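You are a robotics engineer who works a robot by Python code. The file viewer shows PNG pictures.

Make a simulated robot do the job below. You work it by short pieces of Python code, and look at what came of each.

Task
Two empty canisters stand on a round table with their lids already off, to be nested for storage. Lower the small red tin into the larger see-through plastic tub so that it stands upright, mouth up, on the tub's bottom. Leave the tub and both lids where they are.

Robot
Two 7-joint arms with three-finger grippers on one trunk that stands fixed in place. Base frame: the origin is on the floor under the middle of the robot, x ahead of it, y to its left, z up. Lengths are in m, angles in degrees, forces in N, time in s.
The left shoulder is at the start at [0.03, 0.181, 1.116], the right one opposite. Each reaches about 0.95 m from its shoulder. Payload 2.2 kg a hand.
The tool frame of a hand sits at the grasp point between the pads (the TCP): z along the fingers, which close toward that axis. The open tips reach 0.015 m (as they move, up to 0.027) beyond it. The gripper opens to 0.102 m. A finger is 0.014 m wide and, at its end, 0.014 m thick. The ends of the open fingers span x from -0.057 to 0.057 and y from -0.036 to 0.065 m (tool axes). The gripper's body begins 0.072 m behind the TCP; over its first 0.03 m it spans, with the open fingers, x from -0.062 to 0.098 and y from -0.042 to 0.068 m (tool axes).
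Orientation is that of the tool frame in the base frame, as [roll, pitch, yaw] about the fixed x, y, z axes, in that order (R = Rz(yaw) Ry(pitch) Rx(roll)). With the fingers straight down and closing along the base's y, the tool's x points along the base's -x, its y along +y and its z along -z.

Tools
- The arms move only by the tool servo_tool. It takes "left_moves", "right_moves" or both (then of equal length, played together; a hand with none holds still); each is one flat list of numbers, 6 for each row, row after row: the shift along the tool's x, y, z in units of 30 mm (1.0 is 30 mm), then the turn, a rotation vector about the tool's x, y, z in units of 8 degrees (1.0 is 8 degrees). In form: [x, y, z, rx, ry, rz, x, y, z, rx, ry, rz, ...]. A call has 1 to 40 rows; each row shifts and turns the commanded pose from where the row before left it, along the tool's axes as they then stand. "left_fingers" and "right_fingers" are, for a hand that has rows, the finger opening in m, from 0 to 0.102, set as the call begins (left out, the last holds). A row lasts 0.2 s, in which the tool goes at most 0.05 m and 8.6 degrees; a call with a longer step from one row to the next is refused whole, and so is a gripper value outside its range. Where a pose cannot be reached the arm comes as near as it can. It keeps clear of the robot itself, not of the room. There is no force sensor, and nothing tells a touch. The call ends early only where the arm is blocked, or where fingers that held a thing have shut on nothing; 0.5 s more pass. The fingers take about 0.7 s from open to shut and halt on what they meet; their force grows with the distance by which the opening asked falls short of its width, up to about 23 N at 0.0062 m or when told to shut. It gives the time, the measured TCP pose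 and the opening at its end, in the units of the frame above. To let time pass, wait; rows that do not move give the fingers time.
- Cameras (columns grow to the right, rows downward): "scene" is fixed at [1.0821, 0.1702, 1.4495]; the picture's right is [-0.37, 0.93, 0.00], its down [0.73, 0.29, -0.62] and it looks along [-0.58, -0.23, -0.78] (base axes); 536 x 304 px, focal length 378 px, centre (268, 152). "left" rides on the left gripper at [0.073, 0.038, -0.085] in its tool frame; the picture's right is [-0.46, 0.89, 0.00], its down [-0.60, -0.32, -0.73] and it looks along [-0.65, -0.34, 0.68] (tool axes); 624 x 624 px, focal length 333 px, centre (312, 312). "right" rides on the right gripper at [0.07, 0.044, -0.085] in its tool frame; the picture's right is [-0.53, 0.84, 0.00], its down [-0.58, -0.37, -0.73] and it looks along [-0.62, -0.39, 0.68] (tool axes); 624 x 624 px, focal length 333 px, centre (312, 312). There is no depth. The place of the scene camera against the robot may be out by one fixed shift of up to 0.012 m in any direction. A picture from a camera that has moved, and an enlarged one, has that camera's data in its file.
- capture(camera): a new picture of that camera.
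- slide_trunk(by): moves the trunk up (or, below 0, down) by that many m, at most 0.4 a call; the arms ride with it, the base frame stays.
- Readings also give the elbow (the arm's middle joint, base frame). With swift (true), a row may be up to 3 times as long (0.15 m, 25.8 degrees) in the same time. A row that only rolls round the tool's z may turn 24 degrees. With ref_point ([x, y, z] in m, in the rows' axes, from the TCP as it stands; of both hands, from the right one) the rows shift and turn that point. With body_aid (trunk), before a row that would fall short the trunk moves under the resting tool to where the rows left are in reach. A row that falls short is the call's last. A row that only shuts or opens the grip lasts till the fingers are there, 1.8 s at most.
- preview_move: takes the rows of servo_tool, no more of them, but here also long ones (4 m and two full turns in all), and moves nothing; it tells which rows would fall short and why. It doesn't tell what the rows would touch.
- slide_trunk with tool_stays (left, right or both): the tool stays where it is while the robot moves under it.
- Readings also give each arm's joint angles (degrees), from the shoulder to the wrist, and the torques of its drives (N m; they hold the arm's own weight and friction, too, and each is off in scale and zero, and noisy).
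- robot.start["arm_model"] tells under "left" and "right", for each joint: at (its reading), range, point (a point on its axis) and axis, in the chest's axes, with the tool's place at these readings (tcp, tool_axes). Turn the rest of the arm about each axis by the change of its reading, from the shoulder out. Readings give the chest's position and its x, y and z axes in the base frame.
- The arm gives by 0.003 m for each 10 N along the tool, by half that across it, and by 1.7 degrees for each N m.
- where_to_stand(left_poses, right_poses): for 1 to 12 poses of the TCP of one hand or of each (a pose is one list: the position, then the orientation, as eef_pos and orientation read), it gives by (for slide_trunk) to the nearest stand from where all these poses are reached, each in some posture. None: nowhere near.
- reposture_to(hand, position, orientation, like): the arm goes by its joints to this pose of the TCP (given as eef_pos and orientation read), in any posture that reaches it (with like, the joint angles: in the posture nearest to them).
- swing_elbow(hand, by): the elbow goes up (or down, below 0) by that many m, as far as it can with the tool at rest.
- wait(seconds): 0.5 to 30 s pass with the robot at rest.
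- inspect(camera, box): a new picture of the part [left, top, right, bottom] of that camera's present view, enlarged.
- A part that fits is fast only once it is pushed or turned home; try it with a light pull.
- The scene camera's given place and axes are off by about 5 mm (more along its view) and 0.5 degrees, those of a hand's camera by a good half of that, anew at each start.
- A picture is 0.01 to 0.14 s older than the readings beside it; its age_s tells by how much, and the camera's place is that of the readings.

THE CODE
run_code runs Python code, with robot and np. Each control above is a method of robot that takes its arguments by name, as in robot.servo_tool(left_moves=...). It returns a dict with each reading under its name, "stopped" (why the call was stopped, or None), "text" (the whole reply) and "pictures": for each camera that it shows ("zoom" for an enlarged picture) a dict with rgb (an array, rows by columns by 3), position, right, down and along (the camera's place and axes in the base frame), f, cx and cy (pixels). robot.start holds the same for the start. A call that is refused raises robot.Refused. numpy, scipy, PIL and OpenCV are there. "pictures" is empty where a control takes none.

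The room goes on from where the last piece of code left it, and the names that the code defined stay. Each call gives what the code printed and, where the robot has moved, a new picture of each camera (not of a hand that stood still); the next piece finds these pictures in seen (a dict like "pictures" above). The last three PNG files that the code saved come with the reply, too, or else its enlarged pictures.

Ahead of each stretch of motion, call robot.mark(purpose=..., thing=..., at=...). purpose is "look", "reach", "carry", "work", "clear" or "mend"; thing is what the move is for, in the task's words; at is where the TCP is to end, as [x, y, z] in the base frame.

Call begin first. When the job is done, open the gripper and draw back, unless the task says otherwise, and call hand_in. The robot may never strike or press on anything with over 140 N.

Request:
begin()

```text
The code runs in /workdir/runs/start0.
time_s: 0.0
left_eef_pos: [0.4664, 0.1651, 0.9525]
left_orientation: [179.9, -0.1, 179.9]
left_gripper_width: 0.1001
left_joint angles: [-5.1, 20.4, 12.1, 110.9, -30.4, 42.5, 28.7]
left_joint torques: [-2.9, -17.45, -9.89, -8.2, -0.12, 0.01, -0.02]
left_elbow: [0.2262, 0.2709, 1.4174]
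right_eef_pos: [0.5528, -0.2866, 0.9663]
right_orientation: [180.0, -0.1, 180.0]
right_gripper_width: 0.0995
right_joint angles: [7.7, 25.0, 13.9, 88.2, -25.2, 52.8, 7.7]
right_joint torques: [-6.42, -21.02, -18.12, -7.99, -0.1, 0.04, -0.28]
right_elbow: [0.2507, -0.3087, 1.3789]
trunk travel left (down, up): [-0.2, 0.34]
chest position: [0.0042, -0.0005, 1.1138]
chest axes: [[1.0, -0.0004, -0.0032], [0.0004, 1.0, 0.0004], [0.0032, -0.0004, 1.0]]
at 0 s; pictures: scene, right, left
```

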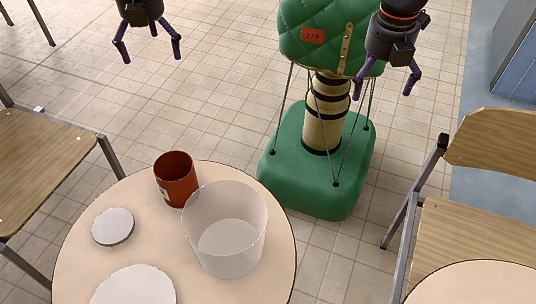

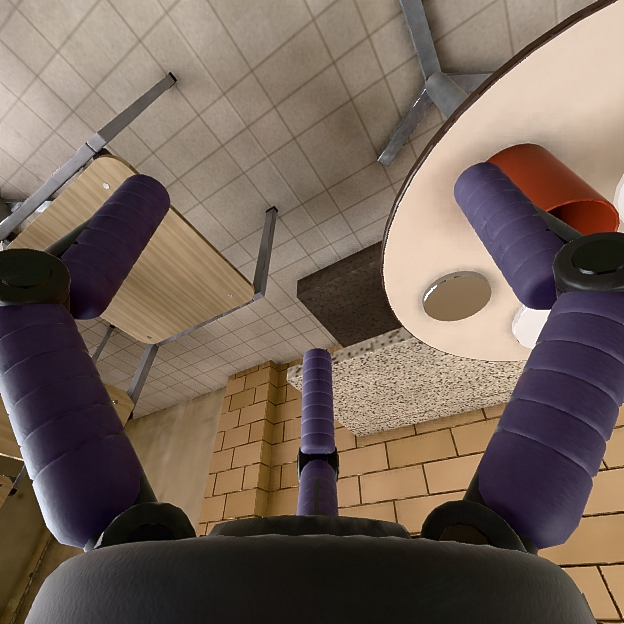

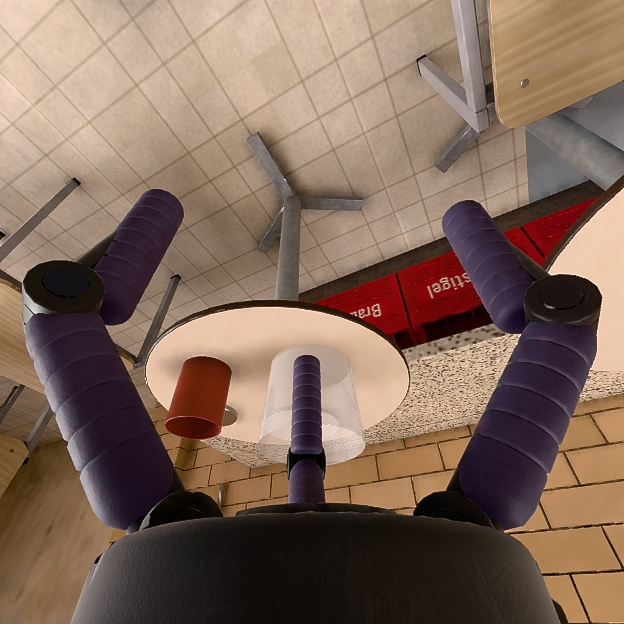

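```python
from PIL import Image
import json
st=robot.start
for k,v in st.items():
    if k not in('pictures',): print(k, v)
for c,p in st['pictures'].items():
    print(c,{k:v for k,v in p.items() if k!='rgb'})
z1=robot.inspect(camera='scene',box=[140,135,290,290])
print(z1['text'])
p=z1['pictures']['zoom'];print(p['rgb'].shape,{k:v for k,v in p.items() if k!='rgb'})
z2=robot.inspect(camera='left',box=[140,290,420,490])
p=z2['pictures']['zoom'];print(p['rgb'].shape,{k:v for k,v in p.items() if k!='rgb'})
z3=robot.inspect(camera='right',box=[400,120,624,360])
p=z3['pictures']['zoom'];print(p['rgb'].shape,{k:v for k,v in p.items() if k!='rgb'})
```

```text
stopped None
text time_s: 0.0
left_eef_pos: [0.4664, 0.1651, 0.9525]
left_orientation: [179.9, -0.1, 179.9]
left_gripper_width: 0.1001
left_joint angles: [-5.1, 20.4, 12.1, 110.9, -30.4, 42.5, 28.7]
left_joint torques: [-2.9, -17.45, -9.89, -8.2, -0.12, 0.01, -0.02]
left_elbow: [0.2262, 0.2709, 1.4174]
right_eef_pos: [0.5528, -0.2866, 0.9663]
right_orientation: [180.0, -0.1, 180.0]
right_gripper_width: 0.0995
right_joint angles: [7.7, 25.0, 13.9, 88.2, -25.2, 52.8, 7.7]
right_joint torques: [-6.42, -21.02, -18.12, -7.99, -0.1, 0.04, -0.28]
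right_elbow: [0.2507, -0.3087, 1.3789]
trunk travel left (down, up): [-0.2, 0.34]
chest position: [0.0042, -0.0005, 1.1138]
chest axes: [[1.0, -0.0004, -0.0032], [0.0004, 1.0, 0.0004], [0.0032, -0.0004, 1.0]]
time_s 0.0
left_eef_pos [0.4664, 0.1651, 0.9525]
left_orientation [179.9, -0.1, 179.9]
left_gripper_width 0.1001
left_joint angles [-5.1, 20.4, 12.1, 110.9, -30.4, 42.5, 28.7]
left_joint torques [-2.9, -17.45, -9.89, -8.2, -0.12, 0.01, -0.02]
left_elbow [0.2262, 0.2709, 1.4174]
right_eef_pos [0.5528, -0.2866, 0.9663]
right_orientation [180.0, -0.1, 180.0]
right_gripper_width 0.0995
right_joint angles [7.7, 25.0, 13.9, 88.2, -25.2, 52.8, 7.7]
right_joint torques [-6.42, -21.02, -18.12, -7.99, -0.1, 0.04, -0.28]
right_elbow [0.2507, -0.3087, 1.3789]
trunk travel left (down, up) [-0.2, 0.34]
chest position [0.0042, -0.0005, 1.1138]
chest axes [[1.0, -0.0004, -0.0032], [0.0004, 1.0, 0.0004], [0.0032, -0.0004, 1.0]]
arm_model {'left': {'at': [-5.09, 20.43, 12.1, 110.86, -30.38, 42.52, 28.71], 'range': [[-129.0, 129.0], [-84.0, 118.0], [-26.0, 95.0], [2.0, 147.0], [-164.0, 164.0], [-115.0, 115.0], [-172.0, 172.0]], 'point': [[0.027, 0.1242, -0.156], [0.0265, 0.1817, 0.0014], [0.091, 0.2364, 0.1683], [0.2228, 0.2725, 0.3018], [0.3191, 0.2418, 0.243], [0.4592, 0.1654, 0.0705], [0.4596, 0.1654, 0.0005]], 'axis': [[-0.003, 0.3432, 0.9393], [0.0897, 0.9355, -0.3416], [0.0897, 0.9355, -0.3416], [0.0897, 0.9355, -0.3416], [-0.5964, 0.3252, 0.7339], [0.4808, 0.8768, 0.0022], [-0.0052, 0.0003, 1.0]], 'slides': [False, False, False, False, False, False, False], 'tcp': [0.4604, 0.1653, -0.158], 'tool_axes': [[-1.0, 0.0005, -0.0052], [0.0005, 1.0, -0.0003], [0.0052, -0.0003, -1.0]]}, 'right': {'at': [7.68, 25.01, 13.88, 88.18, -25.22, 52.81, 7.71], 'range': [[-129.0, 129.0], [-84.0,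 118.0], [-26.0, 95.0], [2.0, 147.0], [-164.0, 164.0], [-115.0, 115.0], [-172.0, 172.0]], 'point': [[0.027, -0.1235, -0.1559], [0.0265, -0.1808, 0.0015], [0.1044, -0.2489, 0.1575], [0.2499, -0.3091, 0.2657], [0.3602, -0.3106, 0.2268], [0.5464, -0.2856, 0.0857], [0.5468, -0.2856, 0.0157]], 'axis': [[0.003, 0.3426, -0.9395], [0.1326, 0.9311, 0.3399], [0.1326, 0.9311, 0.3399], [0.1326, 0.9311, 0.3399], [0.7926, 0.1063, -0.6004], [-0.1337, 0.991, -0.001], [0.0052, -0.0003, -1.0]], 'slides': [False, False, False, False, False, False, False], 'tcp': [0.5476, -0.2857, -0.1428], 'tool_axes': [[-1.0, 0.0004, -0.0052], [0.0004, 1.0, -0.0003], [0.0052, -0.0003, -1.0]]}}
scene {'position': array([1.0821, 0.1702, 1.4495]), 'right': array([-0.3675,  0.93  ,  0.    ]), 'down': array([ 0.7264,  0.287 , -0.6245]), 'along': array([-0.5808, -0.2295, -0.781 ]), 'f': 377.8, 'cx': 268.0, 'cy': 152.0, 'age_s': 0.117}
right {'position': array([ 0.4842, -0.2419,  1.0515]), 'right': array([ 5.347e-01,  8.451e-01, -6.000e-04]), 'down': array([ 0.5777, -0.365 ,  0.73  ]), 'along': array([ 0.6168, -0.3907, -0.6834]), 'f': 333.1, 'cx': 312.0, 'cy': 312.0, 'age_s': 0.126}
left {'position': array([0.3926, 0.2039, 1.0376]), 'right': array([ 0.4658,  0.8848, -0.0013]), 'down': array([ 0.6054, -0.3177,  0.7298]), 'along': array([ 0.6453, -0.3407, -0.6838]), 'f': 333.1, 'cx': 312.0, 'cy': 312.0, 'age_s': 0.13}
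1.96 times; it has an f, cx and cy of its own
(304, 536, 3) {'position': array([1.0821, 0.1702, 1.4495]), 'right': array([-0.3675,  0.93  ,  0.    ]), 'down': array([ 0.7264,  0.287 , -0.6245]), 'along': array([-0.5808, -0.2295, -0.781 ]), 'f': 741.1, 'cx': 371.9, 'cy': 33.3, 'age_s': 0.117}
(624, 624, 3) {'position': array([0.3926, 0.2039, 1.0376]), 'right': array([ 0.4658,  0.8848, -0.0013]), 'down': array([ 0.6054, -0.3177,  0.7298]), 'along': array([ 0.6453, -0.3407, -0.6838]), 'f': 742.3, 'cx': 383.3, 'cy': 138.2, 'age_s': 0.13}
(624, 624, 3) {'position': array([ 0.4842, -0.2419,  1.0515]), 'right': array([ 5.347e-01,  8.451e-01, -6.000e-04]), 'down': array([ 0.5777, -0.365 ,  0.73  ]), 'along': array([ 0.6168, -0.3907, -0.6834]), 'f': 866.0, 'cx': -187.2, 'cy': 499.2, 'age_s': 0.126}
at 0 s; pictures: 002_zoom.png, 003_zoom.png, 004_zoom.png
```

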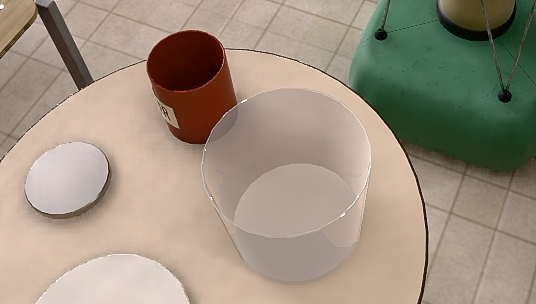

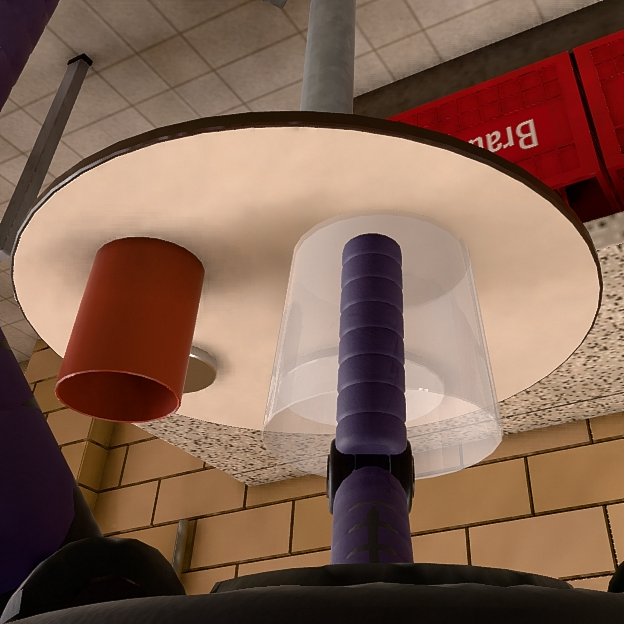

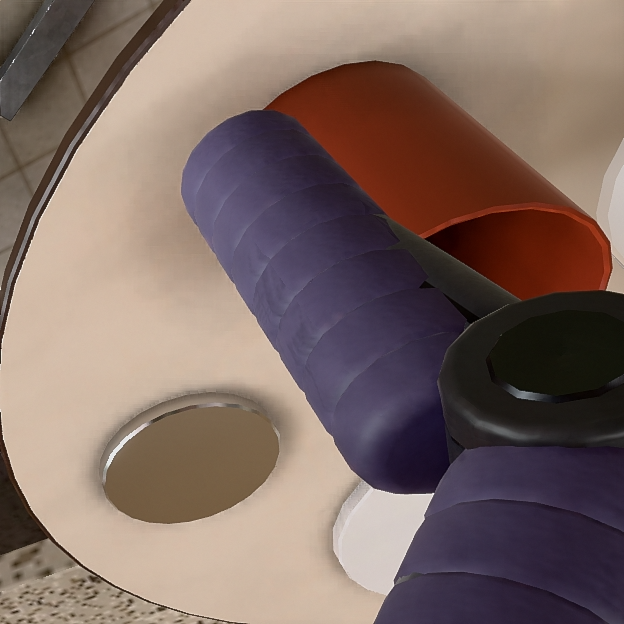

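```python
Z={}
Z['s_tin']=robot.inspect(camera='scene',box=[122,146,236,211])['pictures']['zoom']
Z['s_tub']=robot.inspect(camera='scene',box=[128,174,322,284])['pictures']['zoom']
Z['l_tin']=robot.inspect(camera='left',box=[145,340,260,455])['pictures']['zoom']
Z['l_tub']=robot.inspect(camera='left',box=[240,335,385,480])['pictures']['zoom']
Z['r_tin']=robot.inspect(camera='right',box=[474,120,624,270])['pictures']['zoom']
Z['l_all']=z2['pictures']['zoom'];Z['r_all']=z3['pictures']['zoom']
Image.fromarray(np.vstack([Z['s_tin']['rgb'],Z['s_tub']['rgb']])).resize((1072,1216),Image.LANCZOS).save('a.png')
Image.fromarray(np.hstack([Z['l_tin']['rgb'],Z['l_tub']['rgb']])).save('b.png')
Image.fromarray(Z['r_tin']['rgb']).save('c.png')
```

```text
at 0 s; pictures: a.png, b.png, c.png
```

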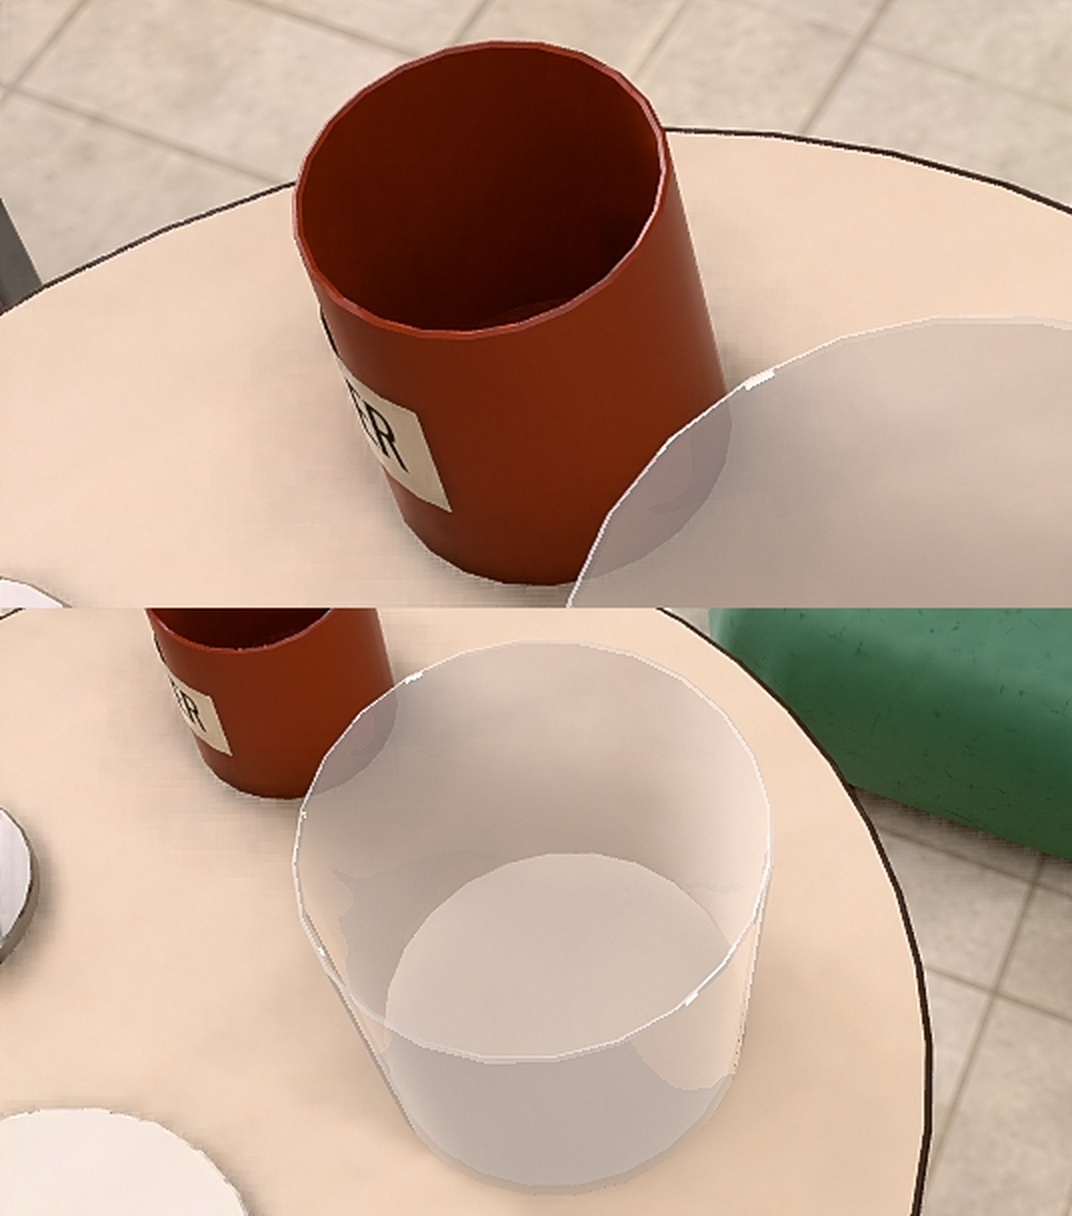

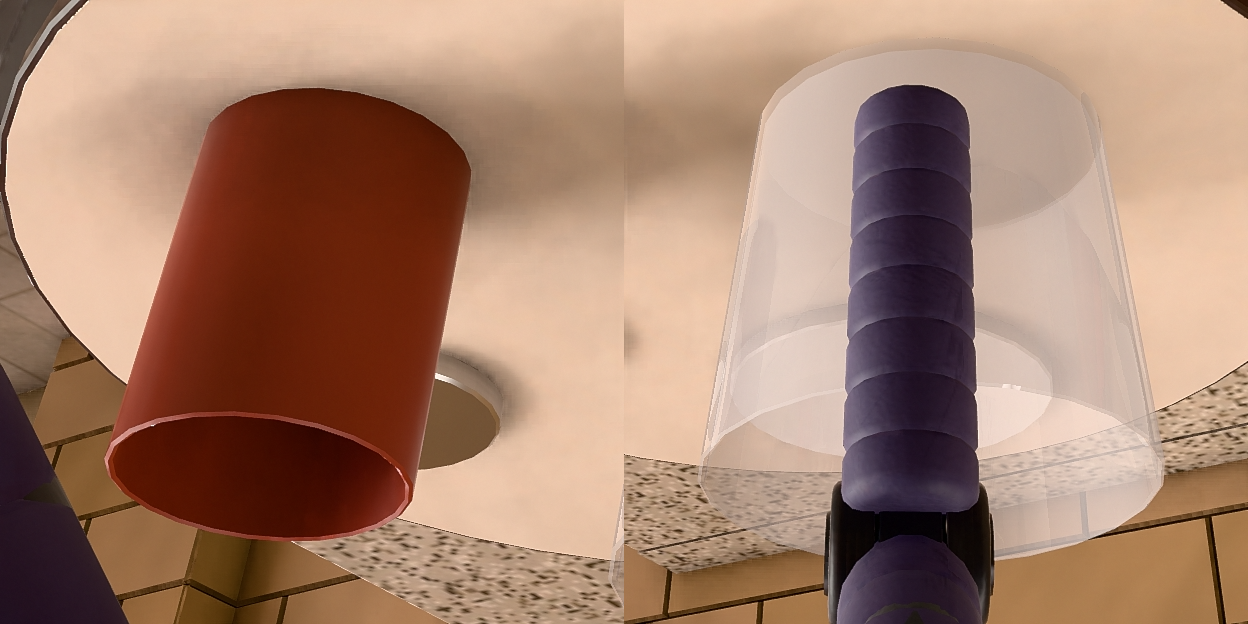

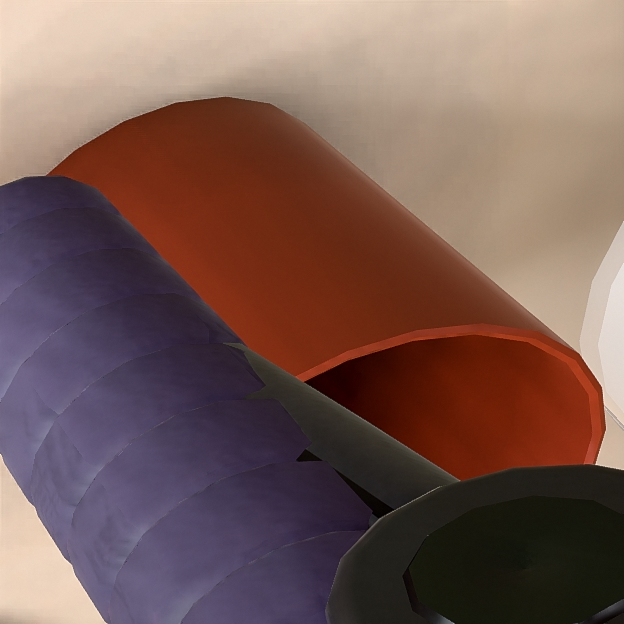

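```python
from scipy.optimize import least_squares
from scipy.spatial.transform import Rotation as Rot
import cv2
def ray(p,uv):
    uv=np.atleast_2d(np.array(uv,float))
    d=np.array(p['along'])[None]+((uv[:,0]-p['cx'])/p['f'])[:,None]*np.array(p['right'])[None]+((uv[:,1]-p['cy'])/p['f'])[:,None]*np.array(p['down'])[None]
    return d
def onz(p,uv,z,off=np.zeros(3)):
    d=ray(p,uv);o=np.array(p['position'])+off
    return o+d*((z-o[2])/d[:,2])[:,None]
def proj(p,X,off=np.zeros(3)):
    X=np.atleast_2d(X)-np.array(p['position'])-off
    a=X@np.array(p['along'])
    return np.c_[p['cx']+p['f']*(X@np.array(p['right']))/a,p['cy']+p['f']*(X@np.array(p['down']))/a]
def circ(c,r,z,n=720):
    t=np.linspace(0,2*np.pi,n);return np.c_[c[0]+r*np.cos(t),c[1]+r*np.sin(t),np.full(n,z)]
def cres(p,uv,c,r,z,off=np.zeros(3)):
    # signed pixel distance
    uv=np.array(uv,float)
    def g(u): return np.linalg.norm(onz(p,u,z,off)[:,:2]-np.array(c)[:2],axis=1)-r
    g0=g(uv);gx=g(uv+[1,0])-g0;gy=g(uv+[0,1])-g0
    return g0/np.hypot(gx,gy)/p['f']*1000 # mrad
A=lambda l:np.array(l,float)
obs=[
('s_tin','tin_top',A([(293,210),(302,168),(335,117),(390,71),(450,47),(497,40),(545,43),(615,70),(650,104),(668,155),(664,200),(640,250),(578,303),(520,330),(470,338),(400,334),(345,310),(305,264)])/2),
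('s_tin','tin_bot',A([(406,523),(430,552),(470,573),(520,585),(560,585),(610,572),(675,535),(715,485),(731,435)])/2),
('s_tub','tub_top',(A([(293,862),(301,808),(320,760),(360,712),(412,675),(470,650),(540,640),(615,648),(690,682),(740,732),(769,802),(772,865),(756,922),(728,966),(690,1003),(630,1038),(550,1060),(480,1061),(415,1045),(360,1010),(320,955),(300,910)])-[0,608])/2),
('s_tub','tub_bot',(A([(415,1133),(450,1166),(500,1188),(550,1194),(600,1188),(650,1167),(700,1130),(732,1080)])-[0,608])/2),
('s_tub','tub_in',(A([(386,1010),(400,955),(432,908),(480,873),(540,854),(600,855),(665,878),(710,922)])-[0,608])/2),
('l_tin','tin_top',A([(106,459),(115,437),(150,420),(190,413),(232,411),(300,418),(360,437),(398,465),(413,492),(404,515),(365,533),(310,541),(240,538),(175,521),(130,498),(110,475)])),
('l_tin','tin_bot',A([(209,125),(228,105),(265,92),(312,87),(355,92),(400,106),(445,131),(468,158)])),
('l_tub','tub_top',A([(699,478),(706,450),(740,422),(790,402),(835,392),(985,391),(1050,399),(1110,416),(1150,440),(1165,475),(1145,510),(1090,540),(1010,559),(820,553),(760,535),(715,505)])-[624,0]),
('l_tub','tub_bot',A([(765,108),(790,77),(830,56),(880,44),(930,40),(985,46),(1040,64),(1082,92)])-[624,0]),
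('r_tin','tin_top',A([(300,376),(350,350),(415,331),(480,323),(535,331),(578,352),(600,388),(606,425),(598,460)])),
('r_tin','tin_bot',A([(52,171),(80,147),(125,121),(175,103),(225,97),(272,104)])),
('l_all','table',A([(13,262),(25,222),(60,187),(120,156),(200,133),(290,125),(380,133),(460,155),(530,190),(580,237),(600,290),(590,345),(550,400),(510,428),(190,426),(20,310),(45,350)])),
('r_all','table',A([(190,5),(130,78),(70,163),(25,250),(4,320),(2,390),(20,470),(55,535),(120,580),(200,612)])),
('s_full','table',A([(52,278),(58,252),(76,220),(105,190),(140,170),(205,161),(235,168),(262,186),(283,214),(295,250),(294,285)])),
]
Z['s_full']=robot.start['pictures']['scene']
def model(x):
    return dict(tin_top=(x[0:2],x[2],x[3]),tin_bot=(x[0:2],x[4],x[5]),tub_top=(x[6:8],x[8],x[9]),tub_bot=(x[6:8],x[10],x[5]),tub_in=(x[6:8],x[10]-0.002,x[11]),table=(x[12:14],x[14],x[5]))
def adj(p,d):
    R=Rot.from_rotvec(d[3:]).as_matrix()
    q=dict(p);q['position']=np.array(p['position'])+d[:3]
    for k in('right','down','along'):q[k]=R@np.array(p[k])
    return q
def res(x):
    m=model(x);out=[]
    D={'s':x[15:21],'l':x[21:27],'r':x[27:33]}
    for cam,n,uv in obs:
        out.append(cres(adj(Z[cam],D[cam[0]]),uv,*m[n])/(3 if n=='table' else 1))
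    out.append(x[15:18]/0.008);out.append(x[18:21]/0.006)
    for k in(21,27):out.append(x[k:k+3]/0.002);out.append(x[k+3:k+6]/0.004)
    return np.concatenate(out)
x0=np.r_[0.6,-0.1,0.04,0.85,0.04,0.73,0.65,0.0,0.07,0.88,0.07,0.735,0.8,-0.1,0.3,np.zeros(18)]
s=least_squares(res,x0,x_scale=0.01)
np.set_printoptions(precision=4,suppress=True,linewidth=150)
for k,v in model(s.x).items():print(k,v)
print(s.x[15:].reshape(3,6));print(np.sqrt(np.mean(s.fun**2)))
print(np.sqrt(np.diag(np.linalg.inv(s.jac.T@s.jac)))[:15])
X0=s.x.copy()
```

```text
tin_top (array([ 0.616, -0.164]), np.float64(0.059010721387662536), np.float64(0.9630132365499974))
tin_bot (array([ 0.616, -0.164]), np.float64(0.08761141453352032), np.float64(0.8609608620265873))
tub_top (array([0.7166, 0.0011]), np.float64(0.06964466966620621), np.float64(0.9813846321276005))
tub_bot (array([0.7166, 0.0011]), np.float64(0.07533433378175368), np.float64(0.8609608620265873))
tub_in (array([0.7166, 0.0011]), np.float64(0.07333433378175368), np.float64(0.7804094536594247))
table (array([ 0.8182, -0.0851]), np.float64(0.22302247003568193), np.float64(0.8609608620265873))
[[-0.1742 -0.024   0.1261  0.0596 -0.1232 -0.0082]
 [-0.0528  0.0072 -0.0211 -0.12   -0.3174 -0.0679]
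 [ 0.0587 -0.0098  0.0143 -0.016  -0.0814 -0.0111]]
17.361715431495227
[0.0019 0.0017 0.0006 0.0015 0.0008 0.0018 0.0022 0.0017 0.0005 0.0015 0.0007 0.0041 0.0028 0.0018 0.0014]
at 0 s; pictures: none, as the robot has not moved
```

```python
def tri(lst):
    M=np.zeros((3,3));b=np.zeros(3)
    for p,uv in lst:
        d=ray(p,uv)[0];d/=np.linalg.norm(d);P=np.eye(3)-np.outer(d,d);M+=P;b+=P@np.array(p['position'])
    return np.linalg.solve(M,b)
print(tri([(Z['s_tin'],(240,95)),(Z['l_tin'],(260,476))]))
print(tri([(Z['s_tin'],(282,225)),(Z['l_tin'],(338,150))]))
print(tri([(Z['s_tub'],(266,121)),(Z['l_tub'],(308,476))]))
print(tri([(Z['s_tub'],(281,206)),(Z['l_tub'],(308,136))]))
for k,p in Z.items():print(k,p['rgb'].shape,p['f'],p['cx'],p['cy'])
```

```text
[ 0.7292 -0.175   0.8289]
[ 0.7287 -0.176   0.7237]
[ 0.8083 -0.0188  0.8552]
[ 0.8072 -0.0194  0.7238]
s_tin (304, 536, 3) 1767.2 684.2 28.1
s_tub (304, 536, 3) 1043.9 386.8 -60.7
l_tin (624, 624, 3) 1807.3 906.2 -151.9
l_tub (624, 624, 3) 1433.4 309.8 -99.0
r_tin (624, 624, 3) 1385.6 -673.9 798.7
l_all (624, 624, 3) 742.3 383.3 138.2
r_all (624, 624, 3) 866.0 -187.2 499.2
s_full (304, 536, 3) 377.8 268.0 152.0
at 0 s; pictures: none, as the robot has not moved
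```

```python
x0=np.r_[0.729,-0.175,0.04,0.829,0.04,0.724,0.808,-0.019,0.07,0.855,0.065,0.728,0.9,-0.12,0.28,np.zeros(18)]
s=least_squares(res,x0,x_scale=0.01,loss='soft_l1')
for k,v in model(s.x).items():print(k,v)
print(s.x[15:].reshape(3,6));print(np.sqrt(np.mean(s.fun**2)))
print(np.sqrt(np.diag(np.linalg.inv(s.jac.T@s.jac)))[:15])
X0=s.x.copy()
i=0
for cam,n,uv in obs:
    print(cam,n,np.round(s.fun[i:i+len(uv)],1));i+=len(uv)
```

```text
tin_top (array([ 0.7243, -0.1624]), np.float64(0.03960108879062161), np.float64(0.8314167078131837))
tin_bot (array([ 0.7243, -0.1624]), np.float64(0.03967190578188975), np.float64(0.7325668206790182))
tub_top (array([ 0.8004, -0.0101]), np.float64(0.07403439695149523), np.float64(0.8607443957471244))
tub_bot (array([ 0.8004, -0.0101]), np.float64(0.06538007573783475), np.float64(0.7325668206790182))
tub_in (array([ 0.8004, -0.0101]), np.float64(0.06338007573783475), np.float64(0.7362490210237549))
table (array([ 0.8503, -0.0998]), np.float64(0.231580274242943), np.float64(0.7325668206790182))
[[-0.0074  0.0017 -0.0151  0.0087  0.0073  0.0013]
 [-0.0005  0.0007  0.0008  0.0048 -0.0009  0.0014]
 [ 0.0009 -0.0008 -0.0003 -0.0038 -0.0052 -0.006 ]]
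1.324460628679038
[0.0029 0.0026 0.0003 0.0025 0.0004 0.0032 0.0035 0.0021 0.0006 0.0023 0.0007 0.0037 0.0041 0.0026 0.0021]
s_tin tin_top [-0.5 -0.7 -1.  -0.2  0.   0.  -0.1 -0.1 -0.1 -0.4 -0.5 -0.2 -0.6 -0.  -0.2  0.2  0.3 -0.2]
s_tin tin_bot [-0.2  0.3 -0.3 -0.1  0.2 -0.1  0.2  0.1  0.3]
s_tub tub_top [ 0.1  0.4  1.6  1.   0.3  0.5 -0.2 -0.1  0.1  0.1 -0.3  0.5  1.1  0.8  0.4 -0.4 -0.5  0.2  1.2  0.8 -1.4 -0.6]
s_tub tub_bot [-0.3  0.4  0.1 -0.4 -0.3 -0.6  0.6  0.5]
s_tub tub_in [-1.   0.2  0.9  0.7  0.1 -0.6 -0.3 -1. ]
l_tin tin_top [-1.   0.7  0.4  0.2  0.6  1.2  1.2 -0.7 -0.1  1.1  0.3  0.4  1.   0.4  0.2 -0.9]
l_tin tin_bot [-0.   0.6 -0.1  0.1 -0.3 -0.9 -0.6 -0.2]
l_tub tub_top [-1.   0.1  0.1 -0.1 -0.5 -3.9 -2.4 -0.5  1.   0.5  0.1 -0.3 -0.5 -1.2 -1.2 -2.3]
l_tub tub_bot [ 0.5  2.1  1.5  0.3  0.1 -0.7 -1.2 -0.6]
r_tin tin_top [-0.7  1.   0.1  0.3 -0.6  0.1 -1.2  0.8  1.4]
r_tin tin_bot [ 0.1  1.   0.6  0.2 -0.5 -0.5]
l_all table [-0.4  0.9  0.4 -0.1  0.5  1.   0.8  0.  -0.6 -1.2 -0.8  2.6  8.1 10.7  3.3  0.5  2.2]
r_all table [-0.6 -0.8  0.2  1.2  1.2 -0.9 -2.2 -0.4 -1.6 -0.2]
s_full table [-0.   0.5  0.   0.2  0.1 -0.4  0.1 -1.  -1.8 -0.3  1.1]
at 0 s; pictures: none, as the robot has not moved
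```

```python
def Rof(o): return Rot.from_euler('xyz',o,degrees=True).as_matrix()
def Rtool(lean,psi):
    R0=np.diag([-1.,1,-1])
    return Rot.from_euler('z',psi,degrees=True).as_matrix()@Rot.from_euler('y',-lean,degrees=True).as_matrix()@R0
def rows_of(p0,R0,poses):
    out=[]
    for p,R in poses:
        out+=list(R0.T@(np.array(p)-p0)/0.03)+list(np.degrees(Rot.from_matrix(R0.T@R).as_rotvec())/8)
        p0,R0=np.array(p),R
    return [float(v) for v in out]
p0=np.array(st['right_eef_pos']);R0=Rof(st['right_orientation'])
tin=X0[0:2];tub=X0[6:8]
print('centred, straight down:',robot.preview_move(right_moves=rows_of(p0,R0,[(np.r_[tin,0.82],Rtool(0,0)),(np.r_[tin,0.97],Rtool(0,0)),(np.r_[tub,0.97],Rtool(0,0)),(np.r_[tub,0.825],Rtool(0,0))]))['text'])
for lean in(12,15,18,20,23):
  for psi in(-10,):
    R=Rtool(lean,psi);ey=R[:2,1]
    a=tin-0.041*ey;b=tub-0.041*ey
    r=robot.preview_move(right_moves=rows_of(p0,R0,[(np.r_[a,0.88],R),(np.r_[a,0.82],R),(np.r_[a,0.975],R),(np.r_[b,0.975],R),(np.r_[b,0.9],R),(np.r_[b,0.82],R)]))
    print(lean,psi,R[:,2],r['text'])
g1=robot.inspect(camera='scene',box=[85,0,215,74])['pictures']['zoom']
g2=robot.inspect(camera='scene',box=[300,10,476,110])['pictures']['zoom']
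Image.fromarray(np.vstack([g1['rgb'],g2['rgb']])).resize((1072,1216),Image.LANCZOS).save('a.png')
```

```text
centred, straight down: right hand would fall short: row 3, 4 (row 3: the arm is stretched; short by 0.116 m and 0.0 degrees; no clear posture reaches the last pose from here; with body_aid the robot looks for a place from which the rows are in reach)
12 -10 [ 0.2048 -0.0361 -0.9781] right hand would fall short: row 4, 5, 6 (row 4: the arm is stretched; short by 0.011 m and 0.0 degrees; no clear posture reaches the last pose from here; it does with the tool turned by [17.0, -25.0, 4.0] degrees about the base axes; with body_aid the robot looks for a place from which the rows are in reach)
15 -10 [ 0.2549 -0.0449 -0.9659] every row is in reach
18 -10 [ 0.3043 -0.0537 -0.9511] every row is in reach
20 -10 [ 0.3368 -0.0594 -0.9397] every row is in reach
23 -10 [ 0.3848 -0.0678 -0.9205] every row is in reach
at 0 s; pictures: scene, a.png
```

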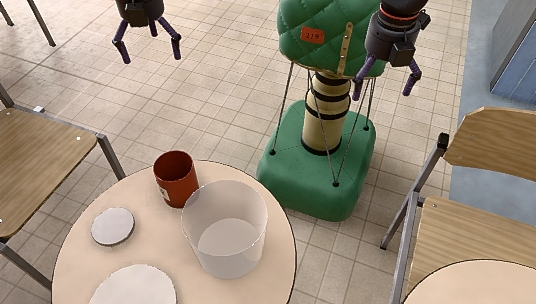

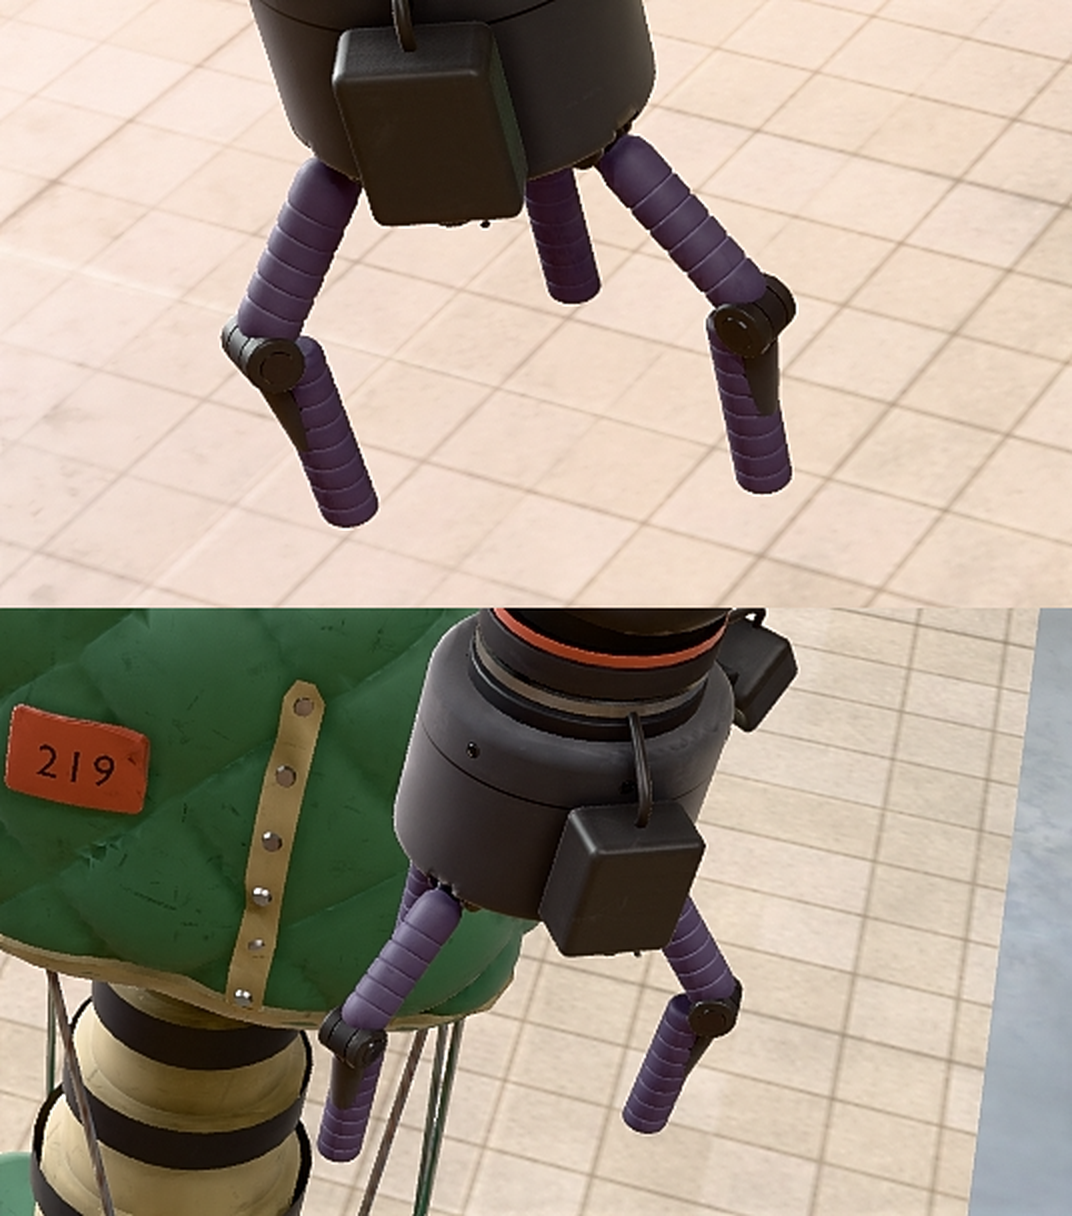

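```python
D={'s':X0[15:21],'l':X0[21:27],'r':X0[27:33]}
def onplane_tool(p,uv,ang,pt,Rt,offs=0):
    n=Rt@np.array([-np.sin(np.radians(ang)),np.cos(np.radians(ang)),0])
    d=ray(p,uv);o=np.array(p['position'])
    t=((pt-o)@n+offs)/(d@n);X=(o+d*t[:,None]-pt)@Rt
    return np.c_[X[:,0]*np.cos(np.radians(ang))+X[:,1]*np.sin(np.radians(ang)),X[:,2]]
for g in (g1,adj(g1,D['s'])):
    print('A',onplane_tool(g,A([(765,478),(755,315),(605,135),(733,325)])/2,90,p0,R0))
pr=st['pictures']['right']
print('A hand',onplane_tool(pr,[(478,187),(545,280),(465,535)],90,p0,R0),onplane_tool(pr,[(600,258),(465,540)],90,p0,R0,-0.009))
print('B hand',onplane_tool(pr,[(146,198),(85,290),(145,540)],-30,p0,R0),onplane_tool(pr,[(22,270),(145,543)],-30,p0,R0,0.009))
```

```text
A [[ 0.0461  0.0087]
 [ 0.054  -0.0413]
 [ 0.0231 -0.0821]
 [ 0.0469 -0.0367]]
A [[ 0.0594  0.014 ]
 [ 0.0665 -0.0349]
 [ 0.0355 -0.0744]
 [ 0.0596 -0.0303]]
A hand [[ 0.0619  0.0133]
 [ 0.062  -0.0299]
 [ 0.0311 -0.0745]] [[ 0.0689 -0.0366]
 [ 0.0327 -0.0764]]
B hand [[ 0.06    0.0164]
 [ 0.0597 -0.0273]
 [ 0.0308 -0.0748]] [[ 0.0681 -0.0342]
 [ 0.0315 -0.0764]]
at 0 s; pictures: none, as the robot has not moved
```

```python
from scipy.spatial.transform import Slerp
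def ease(n):
    t=np.arange(1,n+1)/n;return 0.5-0.5*np.cos(np.pi*t)
def bez(P,m=400):
    P=[np.array(p,float) for p in P];t=np.linspace(0,1,m)[:,None]
    Q=[np.tile(p,(m,1)) for p in P]
    while len(Q)>1:Q=[(1-t)*a+t*b for a,b in zip(Q[:-1],Q[1:])]
    return Q[0]
def along(C,Ra,Rb,n):
    L=np.r_[0,np.cumsum(np.linalg.norm(np.diff(C,axis=0),axis=1))];s=ease(n)
    P=np.c_[[np.interp(s*L[-1],L,C[:,k]) for k in range(3)]].T
    Rs=Slerp([0,1],Rot.from_matrix([Ra,Rb]))(np.clip(s,0,1)).as_matrix()
    return list(zip(P,Rs))
def state(r): return np.array(r['right_eef_pos']),Rof(r['right_orientation'])
RG=Rtool(19,-10);ey=RG[:,1];eu=np.array([ey[1],-ey[0],0])
G=np.r_[tin,X0[3]-0.005]-0.0405*ey
PRE=G-0.06*RG[:,2]
poses=along(bez([p0,PRE-0.07*RG[:,2],PRE]),R0,RG,9)
rows=rows_of(p0,R0,poses)
PL=np.r_[tub,0.83]-0.0405*ey+0.011*ey-0.004*eu
print(G,PRE,PL)
print(robot.preview_move(right_moves=rows_of(p0,R0,poses+[(G,RG),(G+[0,0,0.155],RG),(np.r_[PL[:2],0.982],RG),(PL-[0,0,0.008],RG)]))['text'])
robot.mark(purpose='reach',thing='small red tin',at=[float(v) for v in G])
r=robot.servo_tool(right_moves=rows,right_fingers=0.04)
print(r['text'],r['stopped'])
```

```text
[ 0.7172 -0.2023  0.8264] [ 0.698  -0.1989  0.8831] [ 0.7914 -0.0384  0.83  ]
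every row is in reach
time_s: 3.2
left_eef_pos: [0.4664, 0.1653, 0.9525]
left_orientation: [179.9, -0.1, 179.9]
left_gripper_width: 0.1001
left_joint angles: [-5.1, 20.4, 12.1, 110.9, -30.4, 42.6, 28.7]
left_joint torques: [-2.81, -17.36, -9.84, -8.18, -0.11, 0.01, -0.01]
left_elbow: [0.2262, 0.2709, 1.4174]
right_eef_pos: [0.6973, -0.1986, 0.8855]
right_orientation: [179.9, 18.9, 170.0]
right_gripper_width: 0.0383
right_joint angles: [0.8, 42.4, 18.6, 71.2, -41.2, 34.5, 37.7]
right_joint torques: [-7.92, -25.53, -19.82, -7.86, -0.24, -0.35, -0.26]
right_elbow: [0.3369, -0.2536, 1.2978]
right joints allow a turn about the tool's z of: [140.0, -210.0]
trunk travel left (down, up): [-0.2, 0.34]
chest position: [0.0047, -0.0001, 1.1138]
chest axes: [[1.0, 0.0, -0.0035], [0.0, 1.0, 0.0], [0.0035, 0.0, 1.0]] None
at 3 s; pictures: scene, right
```

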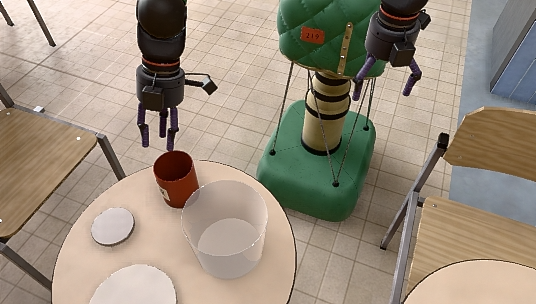

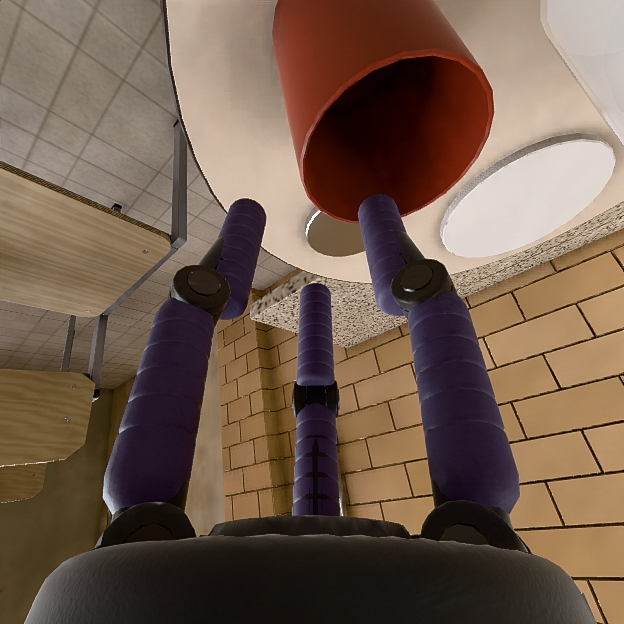

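```python
r1=r
Z['r2_tin']=robot.inspect(camera='right',box=[260,0,520,260])['pictures']['zoom']
Z['r2_all']=seen['right']
Z['s2']=robot.inspect(camera='scene',box=[80,100,240,191])['pictures']['zoom']
def draw(p,curves,q=None,sc=1,pts=()):
    im=cv2.resize(p['rgb'],None,fx=sc,fy=sc,interpolation=cv2.INTER_CUBIC).copy();q=q or p
    for C in curves:
        ok=(C-np.array(q['position']))@np.array(q['along'])>0.01
        for u in (proj(q,C[ok])*sc)[::8]:
            if abs(u).max()<5000:cv2.circle(im,(int(u[0]),int(u[1])),1,(0,255,0),-1)
    for X in pts:
        u=proj(q,X)[0]*sc;cv2.circle(im,(int(u[0]),int(u[1])),3,(0,255,255),-1)
    return im
m=model(X0)
cs=[circ(*m[k]) for k in m]
p1,R1=state(r)
def tips(p,R,w,z): return [p+R@np.array([(w/2+0.007)*np.cos(a),(w/2+0.007)*np.sin(a),z]) for a in np.radians([90,-30,-150])]
T=tips(p1,R1,0.0383,0.027)+tips(p1,R1,0.0383,0.0)
Image.fromarray(draw(Z['r2_tin'],cs,adj(Z['r2_tin'],np.zeros(6)),2,T)).save('a.png')
Image.fromarray(draw(Z['s2'],cs,adj(Z['s2'],D['s']),2,T)).save('b.png')
Image.fromarray(draw(Z['r2_all'],cs,None,2,T)).save('c.png')
```

```text
at 3 s; pictures: a.png, b.png, c.png
```

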